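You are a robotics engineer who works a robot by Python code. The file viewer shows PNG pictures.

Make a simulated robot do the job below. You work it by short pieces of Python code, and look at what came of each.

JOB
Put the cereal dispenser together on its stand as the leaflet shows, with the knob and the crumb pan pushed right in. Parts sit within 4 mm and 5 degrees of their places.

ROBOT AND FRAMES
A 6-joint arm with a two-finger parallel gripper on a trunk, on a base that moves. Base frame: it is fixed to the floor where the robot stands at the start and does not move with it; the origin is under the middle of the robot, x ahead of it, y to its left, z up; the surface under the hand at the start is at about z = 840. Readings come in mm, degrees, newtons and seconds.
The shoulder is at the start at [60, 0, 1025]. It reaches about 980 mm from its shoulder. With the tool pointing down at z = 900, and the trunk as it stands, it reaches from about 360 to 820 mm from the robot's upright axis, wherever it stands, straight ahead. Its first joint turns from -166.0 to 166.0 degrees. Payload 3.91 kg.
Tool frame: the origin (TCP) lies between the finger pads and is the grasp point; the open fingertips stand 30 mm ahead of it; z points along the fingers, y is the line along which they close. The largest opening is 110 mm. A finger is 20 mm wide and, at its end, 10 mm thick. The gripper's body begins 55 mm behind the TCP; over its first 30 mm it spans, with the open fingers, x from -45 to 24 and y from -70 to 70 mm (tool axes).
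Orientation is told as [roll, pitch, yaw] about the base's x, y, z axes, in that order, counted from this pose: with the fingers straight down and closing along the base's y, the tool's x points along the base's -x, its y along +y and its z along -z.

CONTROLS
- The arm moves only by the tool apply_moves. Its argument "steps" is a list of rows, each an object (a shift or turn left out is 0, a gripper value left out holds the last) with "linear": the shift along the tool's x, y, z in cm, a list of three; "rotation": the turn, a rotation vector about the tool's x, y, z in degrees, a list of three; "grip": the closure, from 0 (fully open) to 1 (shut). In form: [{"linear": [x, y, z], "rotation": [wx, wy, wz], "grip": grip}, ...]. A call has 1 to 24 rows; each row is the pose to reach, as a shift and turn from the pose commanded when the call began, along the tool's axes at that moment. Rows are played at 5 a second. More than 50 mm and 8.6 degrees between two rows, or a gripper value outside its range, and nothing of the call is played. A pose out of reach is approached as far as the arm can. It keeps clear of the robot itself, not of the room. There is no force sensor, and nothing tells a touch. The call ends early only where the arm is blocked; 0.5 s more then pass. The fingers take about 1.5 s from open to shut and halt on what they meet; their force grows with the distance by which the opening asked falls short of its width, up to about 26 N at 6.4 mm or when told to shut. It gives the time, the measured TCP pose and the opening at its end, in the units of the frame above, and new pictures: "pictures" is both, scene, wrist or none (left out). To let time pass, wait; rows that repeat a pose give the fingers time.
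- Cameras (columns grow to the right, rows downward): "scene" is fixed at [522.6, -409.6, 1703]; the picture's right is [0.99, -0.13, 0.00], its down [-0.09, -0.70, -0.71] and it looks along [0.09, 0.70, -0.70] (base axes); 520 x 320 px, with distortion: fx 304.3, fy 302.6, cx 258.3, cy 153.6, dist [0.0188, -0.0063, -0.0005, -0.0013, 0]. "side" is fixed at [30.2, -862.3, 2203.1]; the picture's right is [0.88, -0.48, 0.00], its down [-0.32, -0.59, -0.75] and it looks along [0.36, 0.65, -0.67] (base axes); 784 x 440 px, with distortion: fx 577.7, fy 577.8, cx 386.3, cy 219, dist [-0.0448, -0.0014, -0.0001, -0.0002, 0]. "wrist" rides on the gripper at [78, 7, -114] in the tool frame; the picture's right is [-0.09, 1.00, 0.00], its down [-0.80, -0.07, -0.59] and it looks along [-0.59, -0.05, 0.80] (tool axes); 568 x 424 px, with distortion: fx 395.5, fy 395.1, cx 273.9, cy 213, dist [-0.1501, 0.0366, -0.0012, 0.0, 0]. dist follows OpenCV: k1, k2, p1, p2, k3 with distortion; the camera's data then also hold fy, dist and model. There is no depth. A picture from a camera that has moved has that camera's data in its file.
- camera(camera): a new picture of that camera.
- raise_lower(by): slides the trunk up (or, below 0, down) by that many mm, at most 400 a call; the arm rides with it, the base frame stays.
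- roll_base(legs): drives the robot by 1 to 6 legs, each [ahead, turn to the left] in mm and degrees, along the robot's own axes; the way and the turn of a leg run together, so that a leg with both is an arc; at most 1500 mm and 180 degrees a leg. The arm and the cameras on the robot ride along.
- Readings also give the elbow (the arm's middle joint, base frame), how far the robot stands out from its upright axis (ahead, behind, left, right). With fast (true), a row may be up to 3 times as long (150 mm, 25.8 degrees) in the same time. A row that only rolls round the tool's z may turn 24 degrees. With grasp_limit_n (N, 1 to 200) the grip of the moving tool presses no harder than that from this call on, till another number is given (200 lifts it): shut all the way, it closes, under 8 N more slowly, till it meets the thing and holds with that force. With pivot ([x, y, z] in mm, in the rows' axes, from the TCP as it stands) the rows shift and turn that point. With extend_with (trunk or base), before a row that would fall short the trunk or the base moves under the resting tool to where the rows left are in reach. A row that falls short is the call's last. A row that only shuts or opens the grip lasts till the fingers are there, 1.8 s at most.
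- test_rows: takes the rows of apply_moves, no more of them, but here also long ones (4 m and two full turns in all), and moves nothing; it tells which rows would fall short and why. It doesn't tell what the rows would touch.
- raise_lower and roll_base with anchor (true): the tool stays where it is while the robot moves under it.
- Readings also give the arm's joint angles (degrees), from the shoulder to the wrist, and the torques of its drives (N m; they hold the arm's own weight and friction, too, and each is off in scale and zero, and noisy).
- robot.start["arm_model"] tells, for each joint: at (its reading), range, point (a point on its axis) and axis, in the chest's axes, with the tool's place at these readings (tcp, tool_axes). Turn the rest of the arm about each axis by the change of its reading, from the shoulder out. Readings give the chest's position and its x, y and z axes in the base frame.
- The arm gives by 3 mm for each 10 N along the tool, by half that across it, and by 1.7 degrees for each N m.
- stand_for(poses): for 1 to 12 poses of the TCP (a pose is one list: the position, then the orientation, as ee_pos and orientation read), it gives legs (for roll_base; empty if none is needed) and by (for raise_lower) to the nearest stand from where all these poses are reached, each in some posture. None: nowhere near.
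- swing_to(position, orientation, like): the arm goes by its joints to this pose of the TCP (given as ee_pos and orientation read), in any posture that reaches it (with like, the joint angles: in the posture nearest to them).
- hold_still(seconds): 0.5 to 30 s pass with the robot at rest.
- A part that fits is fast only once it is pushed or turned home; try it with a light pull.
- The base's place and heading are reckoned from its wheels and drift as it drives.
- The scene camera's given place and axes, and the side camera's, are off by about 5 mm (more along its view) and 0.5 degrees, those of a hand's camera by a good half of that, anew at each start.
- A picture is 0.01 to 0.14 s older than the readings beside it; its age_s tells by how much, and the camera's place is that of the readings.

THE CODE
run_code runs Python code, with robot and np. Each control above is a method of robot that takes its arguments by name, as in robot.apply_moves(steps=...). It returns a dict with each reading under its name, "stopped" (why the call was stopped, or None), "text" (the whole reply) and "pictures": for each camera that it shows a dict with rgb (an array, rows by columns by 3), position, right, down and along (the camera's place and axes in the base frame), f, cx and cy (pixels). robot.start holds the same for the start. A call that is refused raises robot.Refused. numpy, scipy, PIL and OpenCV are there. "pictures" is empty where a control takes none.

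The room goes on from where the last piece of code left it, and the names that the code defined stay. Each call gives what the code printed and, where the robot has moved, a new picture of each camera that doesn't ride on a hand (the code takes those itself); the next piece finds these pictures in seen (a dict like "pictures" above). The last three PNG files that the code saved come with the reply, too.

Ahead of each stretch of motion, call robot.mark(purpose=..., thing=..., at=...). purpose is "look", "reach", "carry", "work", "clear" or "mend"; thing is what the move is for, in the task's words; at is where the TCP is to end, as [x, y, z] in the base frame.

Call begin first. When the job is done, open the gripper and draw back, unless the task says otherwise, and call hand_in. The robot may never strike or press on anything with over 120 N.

Request:
begin()

```text
The code runs in /workdir/runs/start0.
t: 0.0
ee_pos: [456.0, 163.7, 1234.1]
orientation: [0.0, 0.1, 0.1]
gripper_width: 110.2
joint angles: [-22.6, 2.7, 0.0, 90.5, 0.0, 86.8, 22.6]
joint torques: [-0.48, -12.96, -0.07, -6.36, -0.01, -0.03, 0.08]
elbow: [108.5, 22.8, 1424.2]
trunk travel left (down, up): [-450.0, 160.0]
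robot x, y, heading: [0.3, -0.8, 0.1]
stands out: [506.0, 260.0, 268.0, 263.0]
chest position: [-0.6, -0.9, 1024.5]
chest axes: [[1.0, 0.0, -0.0001], [0.0, 1.0, 0.0], [0.0001, 0.0, 1.0]]
at 0 s; pictures: scene, side
```

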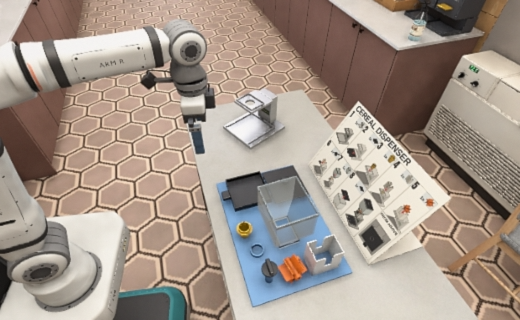

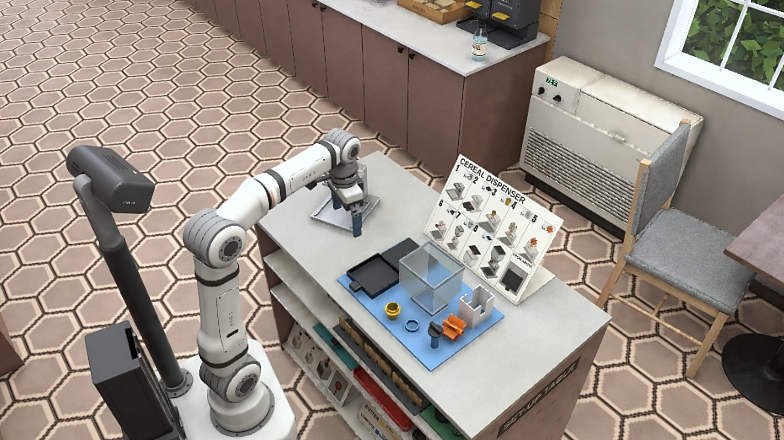

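```python
from PIL import Image
import cv2, os
print(robot.start.keys())
print(robot.start['arm_model'])
print(robot.start['text'])
def sv(p,name,crop=None,s=1):
    im=Image.fromarray(p['rgb'] if isinstance(p,dict) else p)
    if crop: im=im.crop(crop)
    if s!=1: im=im.resize((int(im.width*s),int(im.height*s)),Image.LANCZOS)
    im.save(name)
P={}
for c in ['scene','side','wrist']:
    r=robot.camera(camera=c)
    P[c]=r['pictures'][c]
    print(c,{k:v for k,v in P[c].items() if k!='rgb'})
sv(P['scene'],'a.png',(180,70,480,320),4)
sv(P['side'],'b.png',(290,130,590,390),4)
sv(P['wrist'],'c.png',None,2)
print(os.getcwd())
```

```text
dict_keys(['stopped', 'text', 't', 'ee_pos', 'orientation', 'gripper_width', 'joint angles', 'joint torques', 'elbow', 'trunk travel left (down, up)', 'robot x, y, heading', 'stands out', 'chest position', 'chest axes', 'pictures', 'arm_model'])
{'at': [-22.59, 2.69, 0.0, 90.53, 0.0, 86.78, 22.59], 'range': [[-164.0, 164.0], [-84.0, 118.0], [0.0, 0.0], [2.0, 147.0], [-164.0, 164.0], [-115.0, 115.0], [-172.0, 172.0]], 'point': [[59.9, 0.0, -159.8], [59.9, 0.0, 0.2], [65.1, 2.1, 120.0], [112.1, 21.7, 397.9], [223.2, 67.9, 429.1], [455.1, 164.4, 414.9], [455.1, 164.4, 344.9]], 'axis': [[0.0001, 0.0, -1.0], [-0.3841, 0.9233, 0.0], [0.0, 0.0, 0.0], [-0.3841, 0.9233, 0.0], [0.9218, 0.3835, -0.056], [-0.3841, 0.9233, -0.0001], [0.0001, 0.0, -1.0]], 'slides': [False, False, False, False, False, False, False], 'tcp': [455.1, 164.4, 209.9], 'tool_axes': [[-1.0, -0.0001, -0.0001], [-0.0001, 1.0, 0.0], [0.0001, 0.0, -1.0]]}
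t: 0.0
ee_pos: [456.0, 163.7, 1234.1]
orientation: [0.0, 0.1, 0.1]
gripper_width: 110.2
joint angles: [-22.6, 2.7, 0.0, 90.5, 0.0, 86.8, 22.6]
joint torques: [-0.48, -12.96, -0.07, -6.36, -0.01, -0.03, 0.08]
elbow: [108.5, 22.8, 1424.2]
trunk travel left (down, up): [-450.0, 160.0]
robot x, y, heading: [0.3, -0.8, 0.1]
stands out: [506.0, 260.0, 268.0, 263.0]
chest position: [-0.6, -0.9, 1024.5]
chest axes: [[1.0, 0.0, -0.0001], [0.0, 1.0, 0.0], [0.0001, 0.0, 1.0]]
scene {'position': array([ 522.6, -409.6, 1703. ]), 'right': array([ 0.9919, -0.1269,  0.    ]), 'down': array([-0.0894, -0.699 , -0.7096]), 'along': array([ 0.09  ,  0.7038, -0.7046]), 'f': 304.3, 'cx': 258.3, 'cy': 153.6, 'fy': 302.6, 'dist': array([ 0.0188, -0.0063, -0.0005, -0.0013,  0.    ]), 'model': 'radial', 'age_s': 0.076}
side {'position': array([  30.2, -862.3, 2203.1]), 'right': array([ 0.8784, -0.4779,  0.    ]), 'down': array([-0.3185, -0.5854, -0.7456]), 'along': array([ 0.3563,  0.6549, -0.6664]), 'f': 577.7, 'cx': 386.3, 'cy': 219.0, 'fy': 577.8, 'dist': array([-0.0448, -0.0014, -0.0001, -0.0002,  0.    ]), 'model': 'radial', 'age_s': 0.073}
wrist {'position': array([ 379.1,  171.4, 1347.6]), 'right': array([ 8.700e-02,  9.962e-01, -1.000e-04]), 'down': array([ 0.8011, -0.0699,  0.5945]), 'along': array([ 0.5922, -0.0518, -0.8041]), 'f': 395.5, 'cx': 273.9, 'cy': 213.0, 'fy': 395.1, 'dist': array([-0.1501,  0.0366, -0.0012,  0.    ,  0.    ]), 'model': 'radial', 'age_s': 0.038}
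/workdir/runs/start0
at 0 s; pictures: a.png, b.png, c.png
```

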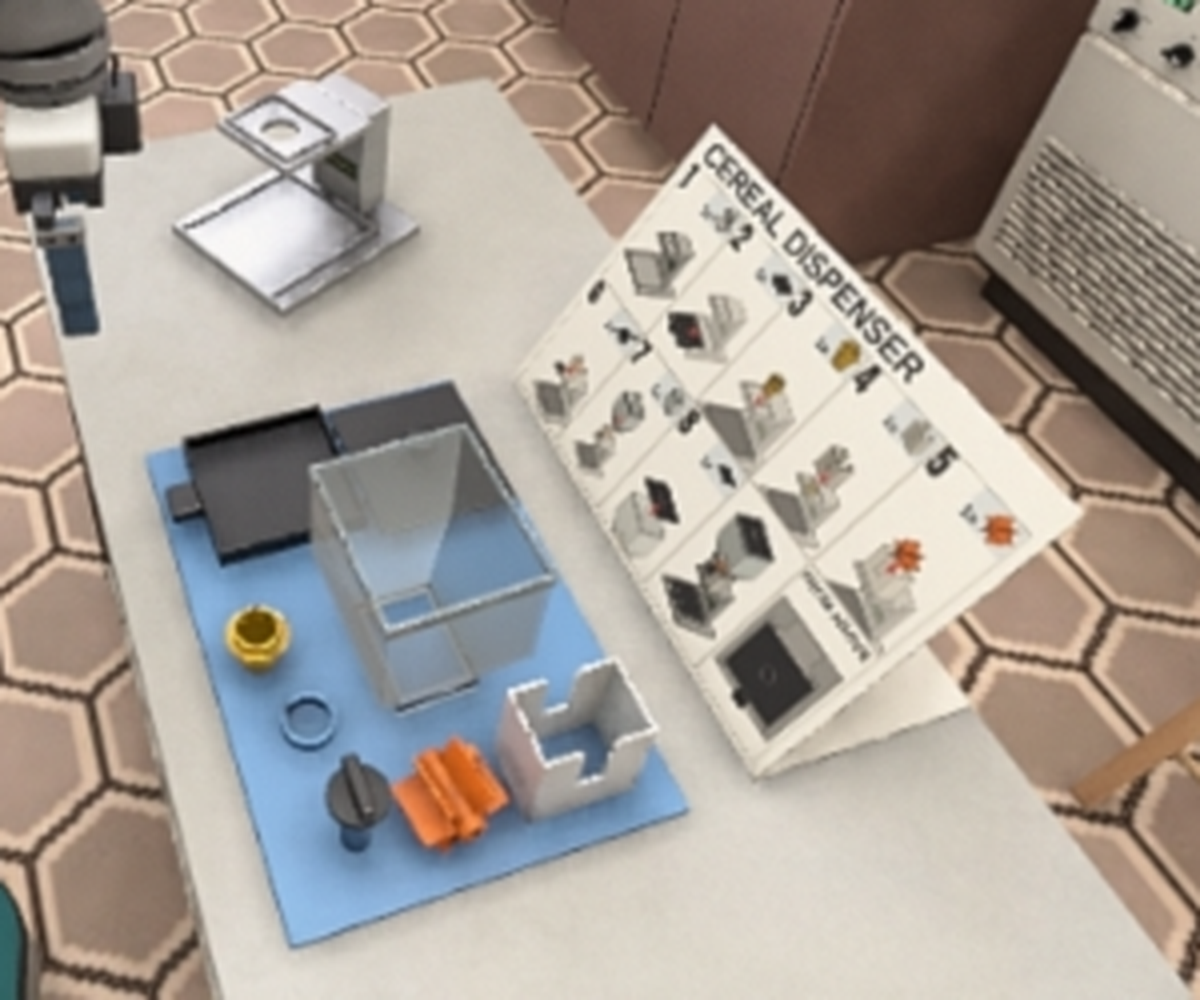

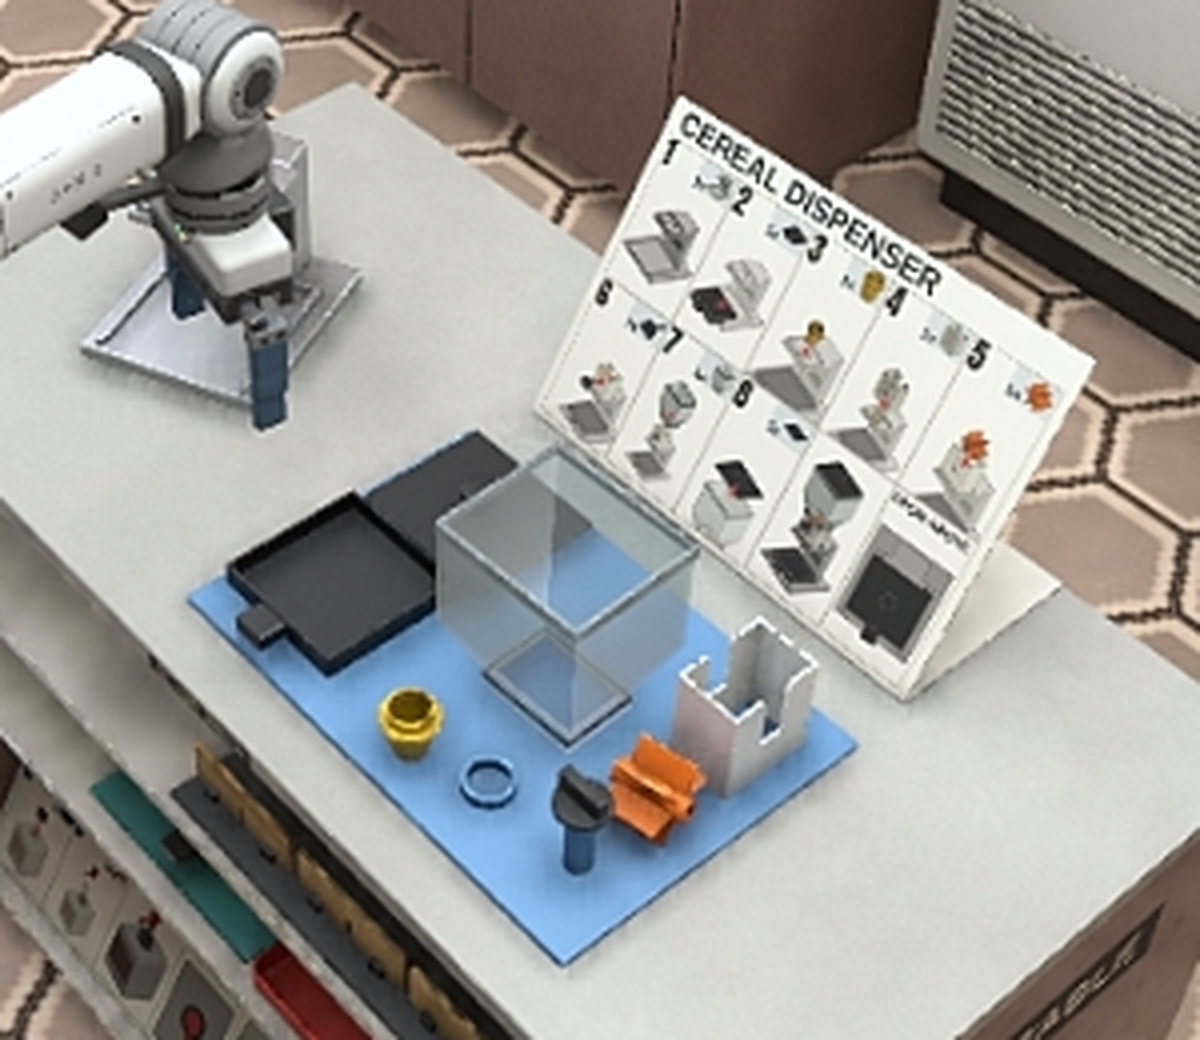

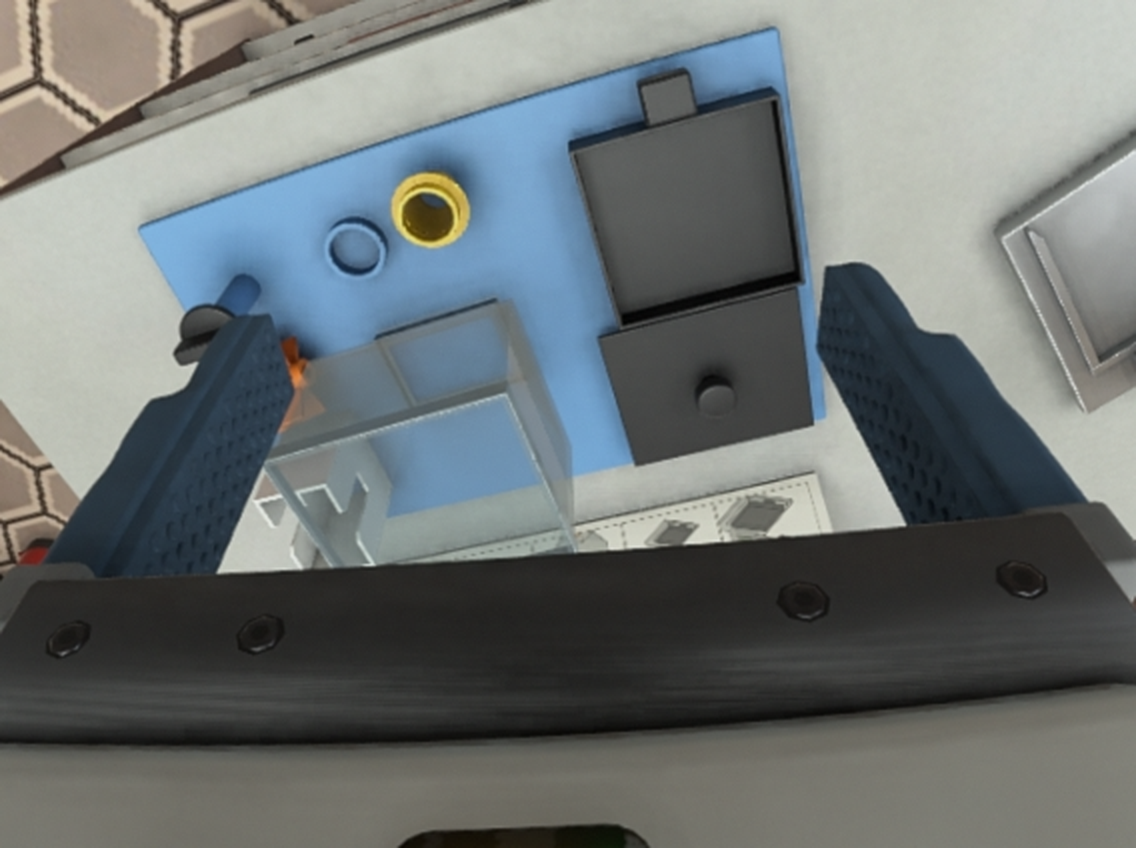

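```python
def avg(c,n=8):
    ps=[robot.camera(camera=c)['pictures'][c] for i in range(n)]
    p=dict(ps[-1]); p['rgb']=np.clip(np.mean([q['rgb'].astype(float) for q in ps],0)+.5,0,255).astype(np.uint8)
    return p
A={c:avg(c,12) for c in ['scene','side','wrist']}
def Kd(p): return np.array([[p['f'],0,p['cx']],[0,p['fy'],p['cy']],[0,0,1.]]),np.array(p['dist'],float)
def Rc(p): return np.array([p['right'],p['down'],p['along']])
def ray(p,uv):
    K,d=Kd(p)
    n=cv2.undistortPointsIter(np.array(uv,float).reshape(-1,1,2),K,d,None,None,(3,100,1e-9)).reshape(-1,2)
    v=np.c_[n,np.ones(len(n))]@Rc(p)
    v/=np.linalg.norm(v,axis=1)[:,None]
    return v[0] if np.ndim(uv)==1 else v
def onz(p,uv,z):
    v=ray(p,uv); o=np.array(p['position'])
    if v.ndim==1: return o+v*(z-o[2])/v[2]
    return o+v*((z-o[2])/v[:,2])[:,None]
def proj(p,X):
    X=np.array(X,float); K,d=Kd(p)
    Y=(X.reshape(-1,3)-p['position'])@Rc(p).T
    x=Y[:,0]/Y[:,2];y=Y[:,1]/Y[:,2];r2=x*x+y*y
    k=1+d[0]*r2+d[1]*r2*r2+d[4]*r2**3
    xd=x*k+2*d[2]*x*y+d[3]*(r2+2*x*x); yd=y*k+d[2]*(r2+2*y*y)+2*d[3]*x*y
    uv=np.c_[K[0,0]*xd+K[0,2],K[1,1]*yd+K[1,2]]
    return uv[0] if X.ndim==1 else uv
def tri(obs):
    M=np.zeros((3,3));b=np.zeros(3)
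    for p,uv in obs:
        v=ray(p,uv);Q=np.eye(3)-np.outer(v,v);M+=Q;b+=Q@p['position']
    X=np.linalg.solve(M,b)
    return X,[np.round(proj(p,X)-uv,1) for p,uv in obs]
def ca(u,v): return (180+(u+.5)/4-.5,70+(v+.5)/4-.5)
def cb(u,v): return (290+(u+.5)/4-.5,130+(v+.5)/4-.5)
def cc(u,v): return ((u+.5)/2-.5,(v+.5)/2-.5)
np.set_printoptions(precision=1,suppress=True,linewidth=150)
L=[]
for a,b in [((714,124),(680,96)),((1081,514),(1096,362)),((757,778),(905,700)),((514,378),(534,408))]:
    X,e=tri([(A['scene'],ca(*a)),(A['side'],cb(*b))]);L.append(X);print(X,e)
def plane(p,o,ex,ey,w,h,s):
    u,v=np.meshgrid(np.arange(int(w*s))/s,np.arange(int(h*s))/s)
    X=np.array(o)+u[...,None]*np.array(ex)+v[...,None]*np.array(ey)
    uv=proj(p,X.reshape(-1,3)).reshape(*u.shape,2).astype(np.float32)
    return cv2.remap(p['rgb'],uv[...,0],uv[...,1],cv2.INTER_CUBIC)
ex=L[1]-L[0];w=np.linalg.norm(ex);ex/=w;ey=L[3]-L[0];h=np.linalg.norm(ey);ey/=h
print(w,h)
sv(plane(A['side'],L[0],ex,ey,w,h,3),'a.png');sv(plane(A['scene'],L[0],ex,ey,w,h,3),'b.png')
for nm,a,b,c in [('mat0',(148,456),(188,598),(778,28)),('mat1',(291,946),(564,964),(139,230))]:
    print(nm,tri([(A['scene'],ca(*a)),(A['side'],cb(*b)),(A['wrist'],cc(*c))]))
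```

```text
[ 903.1  282.3 1192.7] [array([ 0.4, -0.6]), array([-0.2,  0.6])]
[1055.1  -22.8 1099.1] [array([4.7, 0.5]), array([-3.4,  0.7])]
[880.1 -77.2 890.6] [array([3.1, 2.5]), array([-3.2, -1.1])]
[783.5 277.  937.1] [array([0.1, 1.1]), array([-0.4, -1.1])]
353.39605938675425 282.2483691788351
mat0 (array([468.1, 292.8, 861.5]), [array([1.4, 1. ]), array([-3.8, -1.1]), array([-3.9,  4.4])])
mat1 (array([ 553.1, -129.3,  851.9]), [array([3.8, 1.4]), array([-4.3, -0.3]), array([-2. ,  0.6])])
at 0 s; pictures: a.png, b.png
```

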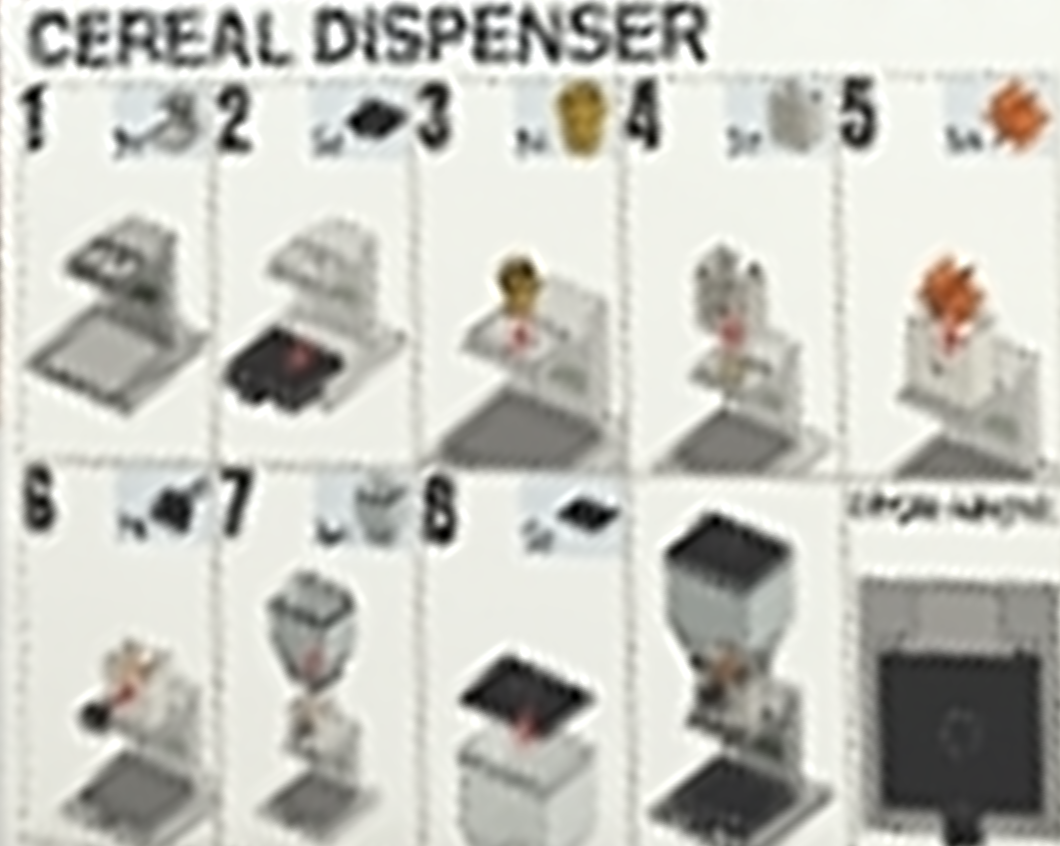

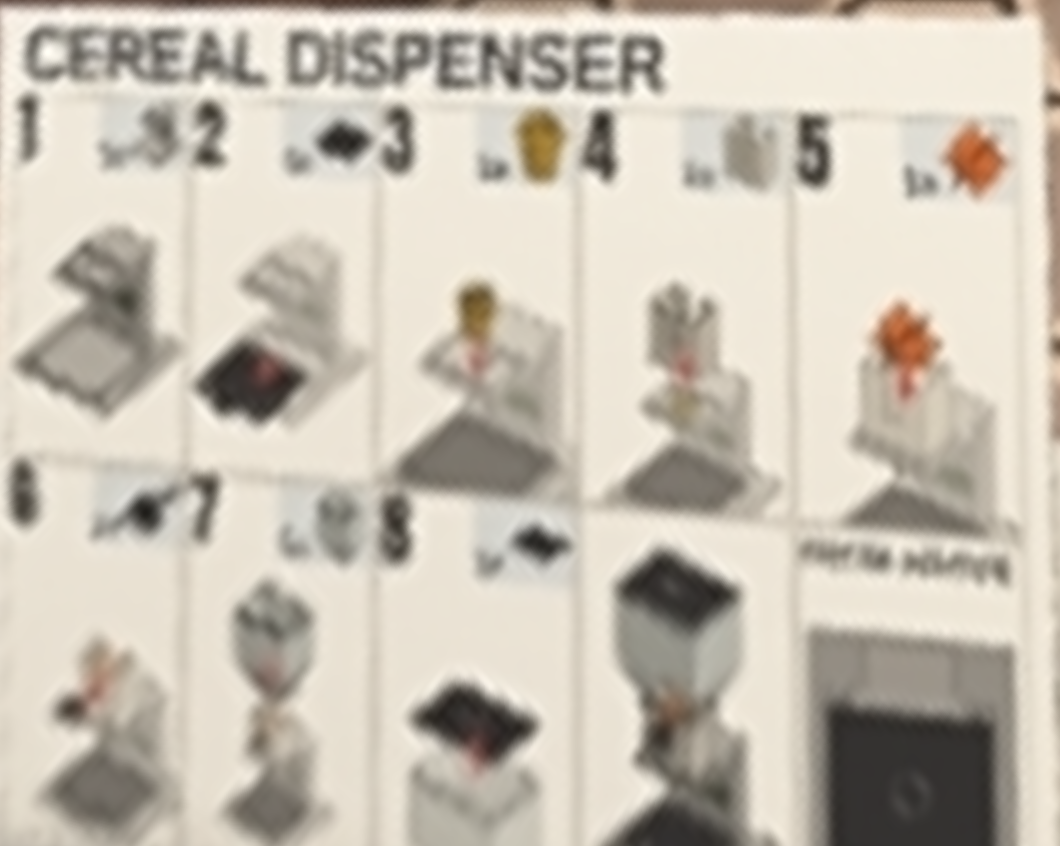

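```python
def top(p,z,x0,x1,y0,y1,s):
    # picture: up = +x, left = +y
    return plane(p,[x1,y1,z],[0,-1,0],[-1,0,0],y1-y0,x1-x0,s)
def grid(im,x0,x1,y0,y1,s,st=50):
    im=im.copy()
    for x in range(int(np.ceil(x0/st))*st,x1,st):
        v=int((x1-x)*s);cv2.line(im,(0,v),(8,v),(255,0,0),1);cv2.putText(im,str(x),(10,v+4),0,.4,(255,0,0),1)
        for y in range(int(np.ceil(y0/st))*st,y1,st):
            cv2.circle(im,(int((y1-y)*s),v),1,(255,0,0),-1)
    for y in range(int(np.ceil(y0/st))*st,y1,st):
        u=int((y1-y)*s);cv2.line(im,(u,0),(u,8),(255,0,0),1);cv2.putText(im,str(y),(u-12,20),0,.4,(255,0,0),1)
    return im
bx=(300,1050,-250,900,1.1)
for c,n in zip(['scene','side','wrist'],'abc'):
    sv(grid(top(A[c],842,*bx),*bx),n+'.png')
```

```text
at 0 s; pictures: a.png, b.png, c.png
```

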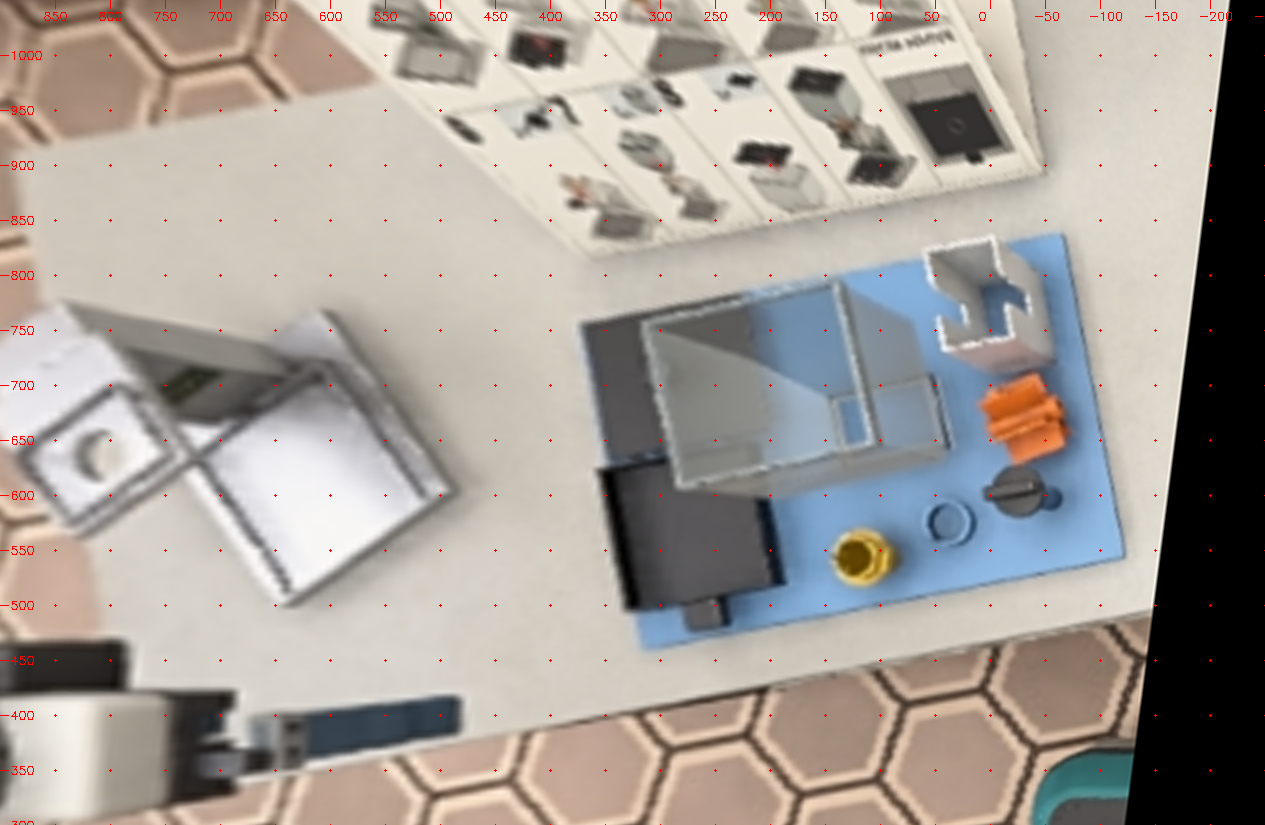

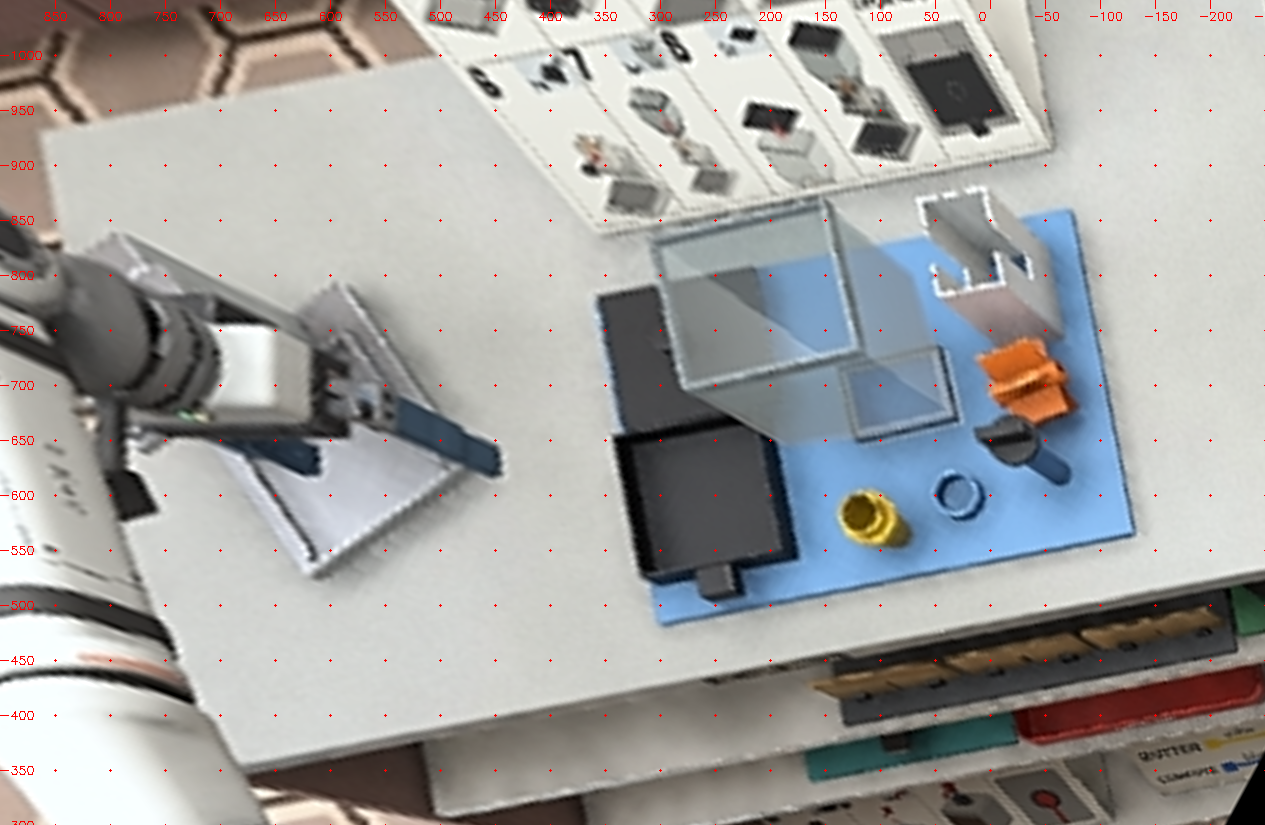

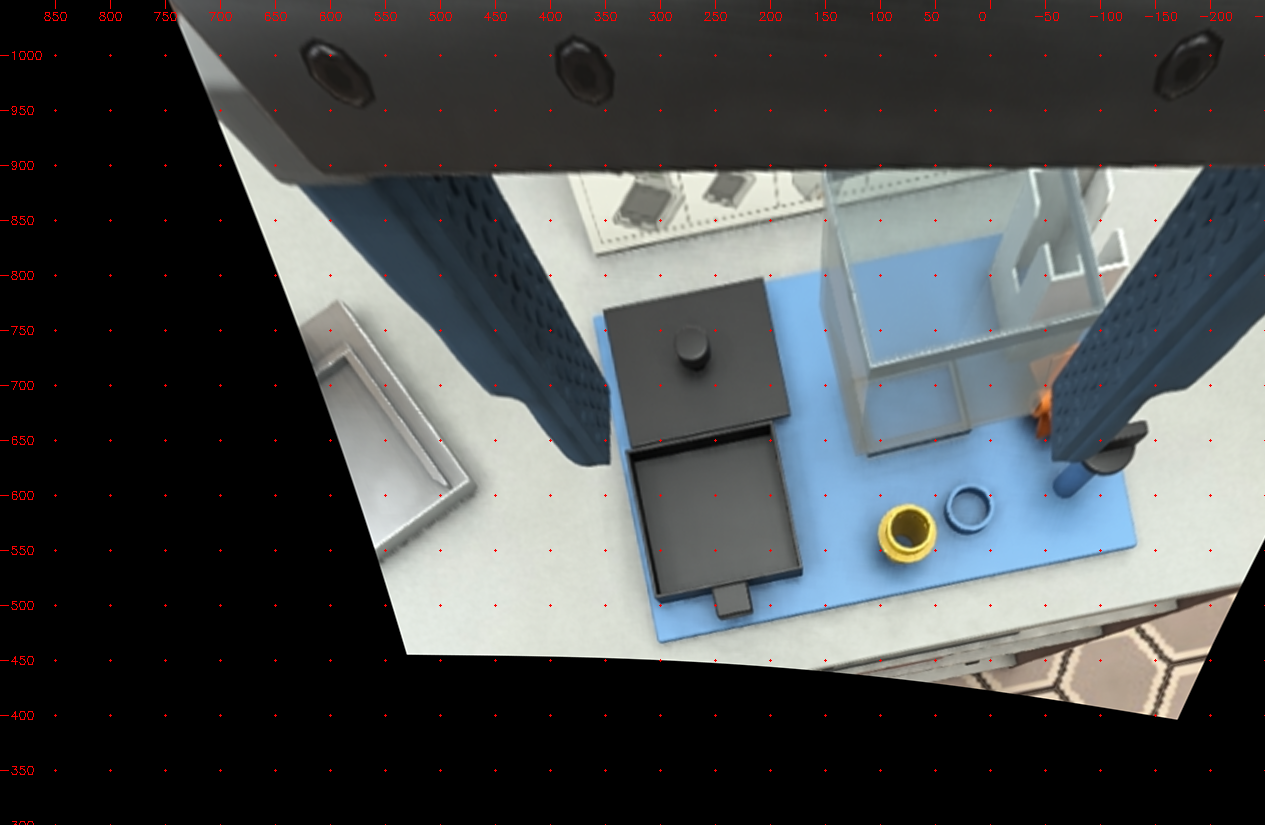

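```python
sv(A['side'],'a.png',(375,275,505,360),9)
sv(A['scene'],'b.png',(228,212,353,292),9)
sv(A['scene'],'c.png',(215,80,295,155),12)
```

```text
at 0 s; pictures: a.png, b.png, c.png
```

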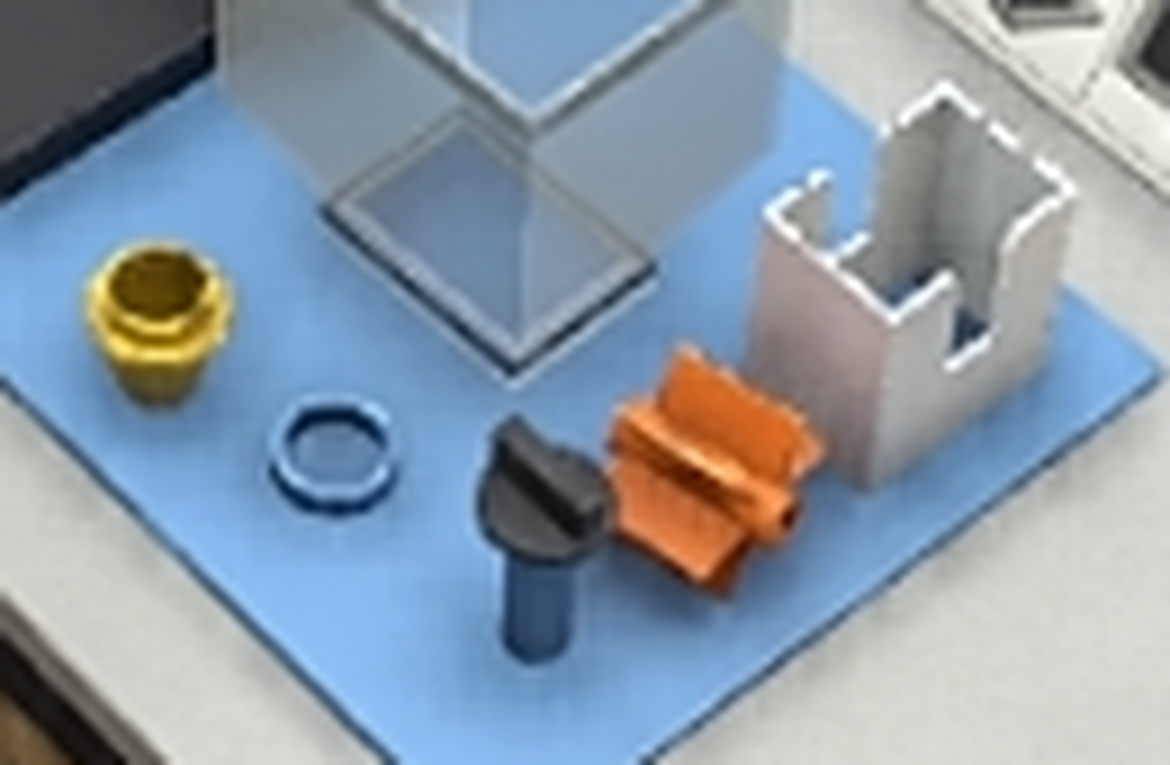

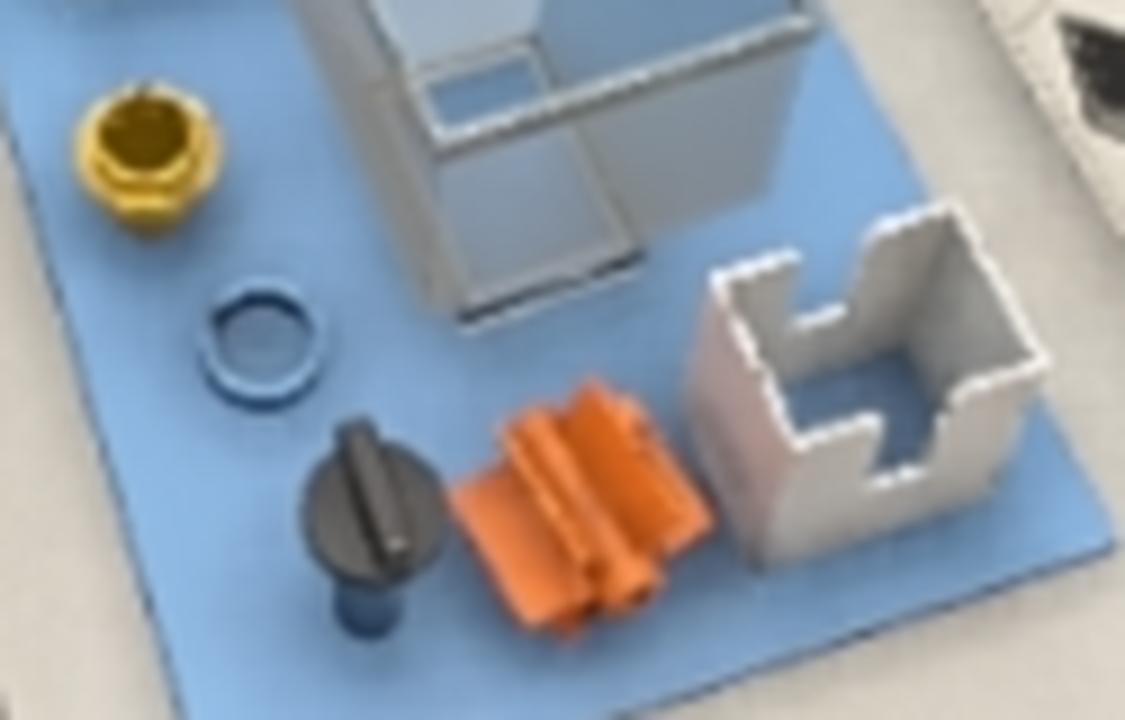

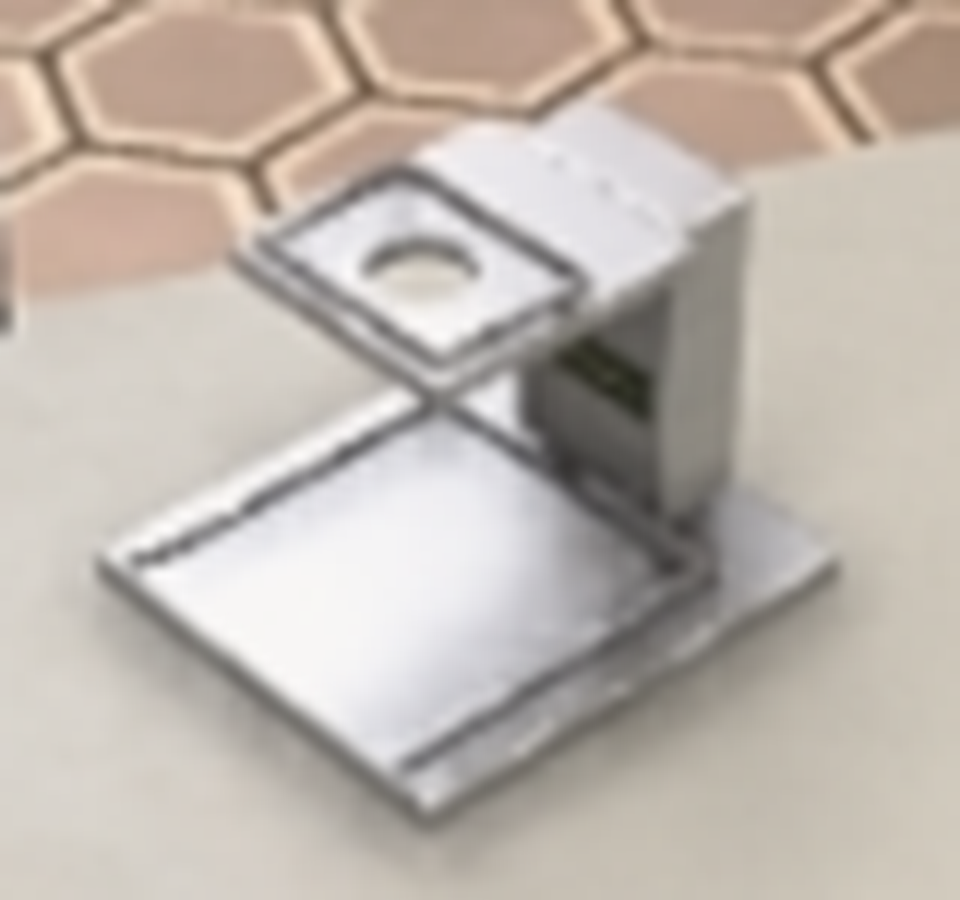

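```python
from scipy.spatial.transform import Rotation as Ro, Slerp
from scipy.optimize import least_squares
import pickle
R0=np.diag([-1.,1,-1])
def Rm(o): return Ro.from_euler('xyz',o,degrees=True).as_matrix()@R0
def ori(R): return Ro.from_matrix(R@R0).as_euler('xyz',degrees=True)
def rv(v): return Ro.from_rotvec(np.radians(v)).as_matrix()
def unit(v): v=np.array(v,float); return v/np.linalg.norm(v)
AM=robot.start['arm_model']
JI=[0,1,3,4,5,6]
def fk(q,chest=np.array([0,0,1024.5])):
    p=np.array(AM['tcp'],float);R=np.array(AM['tool_axes'],float).T
    for j in JI[::-1]:
        Q=rv(unit(AM['axis'][j])*(q[j]-AM['at'][j]));o=np.array(AM['point'][j])
        p=o+Q@(p-o);R=Q@R
    return p+chest,R
def ik(p,R,q0,chest=np.array([0,0,1024.5])):
    def f(x):
        q=np.zeros(7);q[JI]=x;pp,RR=fk(q,chest)
        return np.r_[pp-p,200*Ro.from_matrix(RR@R.T).as_rotvec(),1e-3*(x-np.array(q0)[JI])]
    s=least_squares(f,np.array(q0,float)[JI]);q=np.zeros(7);q[JI]=s.x
    return q,np.linalg.norm(s.fun[:6])
S=robot.start
# nominal hand-eye from the start data
_R=Rm(S['orientation']);_p=np.array(S['ee_pos'])
HE_t=_R.T@(A['wrist']['position']-_p);HE_R=Rc(A['wrist'])@_R
print(HE_t,np.round(HE_R,4).tolist())
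def wcam(p,R):
    c=dict(A['wrist']);c['position']=np.array(p)+R@HE_t;M=HE_R@R.T;c['right'],c['down'],c['along']=M;return c
# leaflet plane: bottom edge on the table, top from the side camera
b0=onz(A['side'],cb(534,408),842)-[18,-3,0];b1=onz(A['side'],cb(905,700),842)-[18,-3,0]
print(b0,b1,np.linalg.norm(b1-b0))
e=unit(b1-b0)
for c,uv,b in [('side',cb(680,96),b0+[18,-3,0]),('side',cb(1096,362),b1+[18,-3,0])]:
    v=ray(A[c],uv);o=A[c]['position'];X=o+v*((b-o)@e)/(v@e);print(X,np.linalg.norm(X-b))
t0=X-[18,-3,0]-(b1-b0)
LF=dict(o=t0,ex=e,ey=unit(b0-t0),w=np.linalg.norm(b1-b0),h=np.linalg.norm(b0-t0))
def preview(p,R):
    c=wcam(p,R);im=A['wrist']['rgb'].copy()
    for i in np.linspace(0.02,.98,6):
        uv=proj(c,[LF['o']+LF['ex']*LF['w']*i+LF['ey']*LF['h']*j for j in np.linspace(.08,1,10)]);cv2.polylines(im,[uv.astype(np.int32)],False,(255,0,0))
    for j in [.08,.54,1]:
        uv=proj(c,[LF['o']+LF['ex']*LF['w']*i+LF['ey']*LF['h']*j for i in np.linspace(.02,.98,10)]);cv2.polylines(im,[uv.astype(np.int32)],False,(255,0,0))
    return im
ims=[preview(np.array(p),Rm(o)) for p,o in [([720,100,1140],[0,-30,11]),([700,100,1130],[0,-35,11]),([680,100,1150],[0,-30,11]),([700,100,1100],[0,-38,11])]]
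sv(np.vstack([np.hstack(ims[:2]),np.hstack(ims[2:])]),'a.png')
print(Rm([0,-30,0])[:,2])
```

```text
[  77.1    7.8 -113.4] [[-0.0887, 0.996, -0.0001], [-0.7999, -0.0713, -0.5959], [-0.5935, -0.0528, 0.8031]]
[820.3 360.1 842. ] [899.4 -53.3 842. ] 420.89371105920054
[ 981.7  384.5 1104.6] 300.3874457702734
[1061.5  -28.7 1103.7] 300.05098835877493
[ 0.5  0.  -0.9]
at 0 s; pictures: a.png
```

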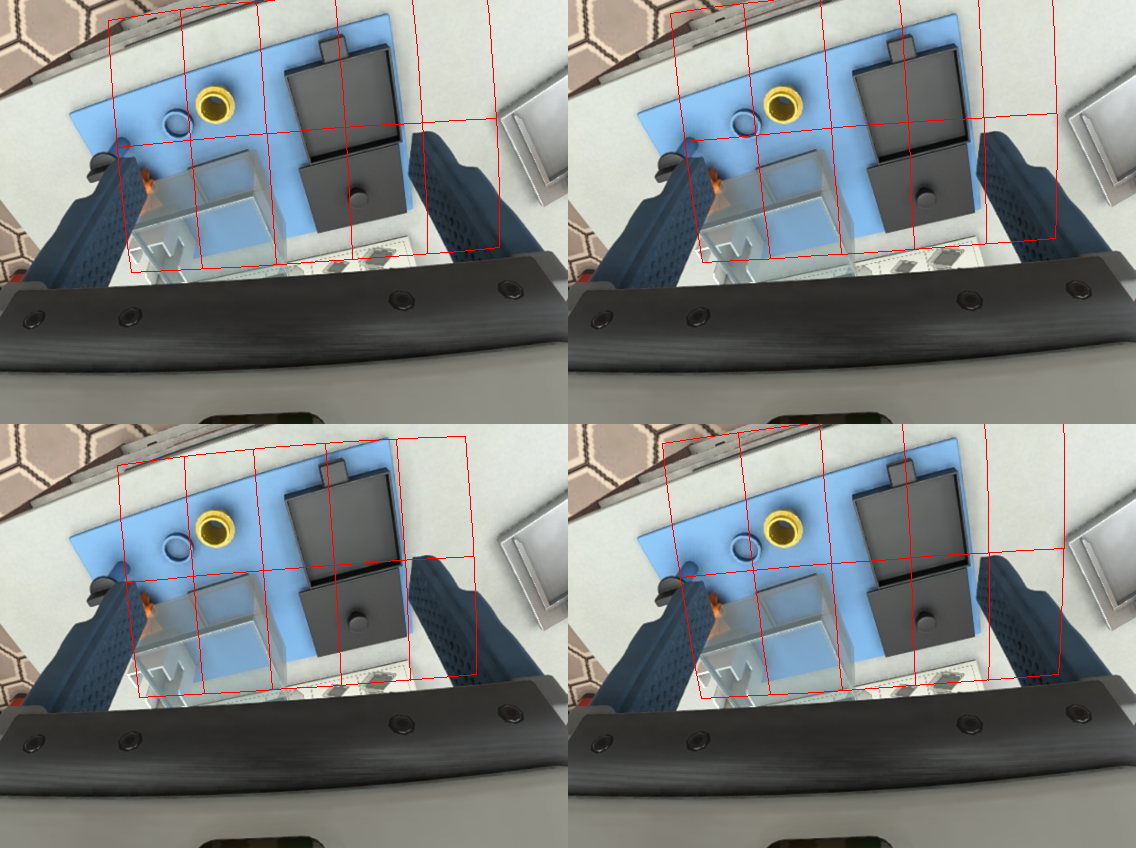

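```python
from scipy.ndimage import gaussian_filter1d
CMD=dict(p=np.array([455.2,163.7,1234.3]),R=Rm([0,0,0.05]),g=0.)
LAST=S;LOG=[]
def path(wps,v=45.,w=7.8,blend=25.,ease=True,start=None):
    # wps: list of (pos,R[,grip]); returns list of (pos,R,grip) rows
    st=start or CMD
    pts=[(st['p'],st['R'],st['g'])]
    for x in wps:
        R=x[1] if x[1] is not None else pts[-1][1]
        if np.shape(R)==(3,): R=Rm(R)
        pts.append((np.array(x[0],float),R,x[2] if len(x)>2 else pts[-1][2]))
    T=[0]
    for a,b in zip(pts,pts[1:]):
        T.append(T[-1]+max(np.linalg.norm(b[0]-a[0])/v,np.degrees(Ro.from_matrix(a[1].T@b[1]).magnitude())/w,1e-3))
    T=np.array(T);N=1000;t=np.linspace(0,T[-1],N)
    Pp=np.array([np.interp(t,T,[q[0][i] for q in pts]) for i in range(3)]).T
    Q=Slerp(T,Ro.from_matrix([q[1] for q in pts]))(np.clip(t,0,T[-1])).as_quat()
    for i in range(1,N):
        if Q[i]@Q[i-1]<0: Q[i]*=-1
    G=np.interp(t,T,[q[2] for q in pts])
    if len(pts)>2 and blend>0:
        sg=min(blend/v/2/T[-1]*N,N/12)
        def sm(X):
            Y=np.r_[2*X[0]-X[:0:-1],X,2*X[-1]-X[-2::-1]];return gaussian_filter1d(Y,sg,axis=0)[N-1:2*N-1]
        Pp=sm(Pp);Q=sm(Q)
    n=max(1,int(np.ceil(T[-1]+(1.2 if ease and T[-1]>1.5 else 0))))
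    d=np.ones(n)
    if ease and n>=3: d[0]=.5;d[-1]=.35
    s=np.cumsum(d)/d.sum();idx=np.round(s*(N-1)).astype(int)
    return [(Pp[i],Ro.from_quat(Q[i]).as_matrix(),G[i]) for i in idx]
def torows(rs):
    return [dict(linear=(CMD['R'].T@(p-CMD['p'])/10).tolist(),rotation=np.degrees(Ro.from_matrix(CMD['R'].T@R).as_rotvec()).tolist(),grip=float(np.clip(g,0,1))) for p,R,g in rs]
def show(r):
    R=Rm(r['orientation']);e=np.array(r['ee_pos'])-CMD['p']
    print('t',r['t'],'pos',r['ee_pos'],'ori',r['orientation'],'w',r['gripper_width'],'err',e,np.degrees(Ro.from_matrix(R@CMD['R'].T).as_rotvec()),'stopped',r['stopped'])
    print('  q',r['joint angles'],'tau',r['joint torques'],'chest',r['chest position'])
def play(rs,**k):
    global LAST
    for i in range(0,len(rs),24):
        ch=rs[i:i+24];r=robot.apply_moves(steps=torows(ch),**k);LAST=r
        CMD.update(p=np.array(ch[-1][0]),R=ch[-1][1],g=ch[-1][2]);LOG.append((dict(CMD),{a:b for a,b in r.items() if a!='pictures'}))
        if r['stopped']: print(r['text']);break
    show(r);return r
def check(rs,q=None,verbose=True):
    q=np.array(LAST['joint angles'] if q is None else q,float);ch=np.array(LAST['chest position']);out=[]
    for p,R,g in rs:
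        q,e=ik(p,R,q,ch);out.append(np.r_[q[JI],e])
    out=np.array(out)
    if verbose: print(len(rs),'rows; qmin',out.min(0),'qmax',out.max(0),'maxstep',np.abs(np.diff(out,axis=0)).max(0) if len(rs)>1 else 0,'end',out[-1])
    return out
def go(wps,v=45.,w=7.8,blend=25.,ease=True,**k):
    return play(path(wps,v,w,blend,ease),**k)
def gw(w): return 1-w/110.
W={'start':A['wrist']};WS={'start':S}
def snap(name,n=6):
    p=avg('wrist',n);W[name]=p;WS[name]=LAST;return p
def up(p,name,s=2,crop=None):
    im=p['rgb'] if isinstance(p,dict) else p
    sv(im,name,crop,s)
rs=path([([705,100,1148],[0,-28,11])]);check(rs)
print(robot.test_rows(steps=torows(rs))['text'])
robot.mark(purpose='look',thing='leaflet',at=[705,100,1148])
r=play(rs)
p=snap('leaf',10)
sv(p,'a.png',None,2)
sv(plane(p,LF['o'],LF['ex'],LF['ey'],420,300,3.5),'b.png')
```

```text
8 rows; qmin [-21.4   3.9  80.9  -1.7  48.4  -3.2   0. ] qmax [-8.5 22.7 90.1  1.6 84.  20.6  0. ] maxstep [2.3 3.5 2.2 1.4 5.7 4.  0. ] end [-8.5 22.7 80.9  1.6 48.4 -3.2  0. ]
every row is in reach
t 2.1 pos [704.8, 99.4, 1148.5] ori [-0.1, -27.7, 11.0] w 110.2 err [-0.2 -0.6  0.5] [-0.1  0.3 -0. ] stopped None
  q [-8.4, 22.7, 0.0, 80.8, 1.5, 48.9, -3.3] tau [0.12, -21.13, 0.38, -7.23, 0.02, -0.6, 0.02] chest [-0.5, -0.9, 1024.5]
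at 2 s; pictures: scene, side, a.png, b.png
```

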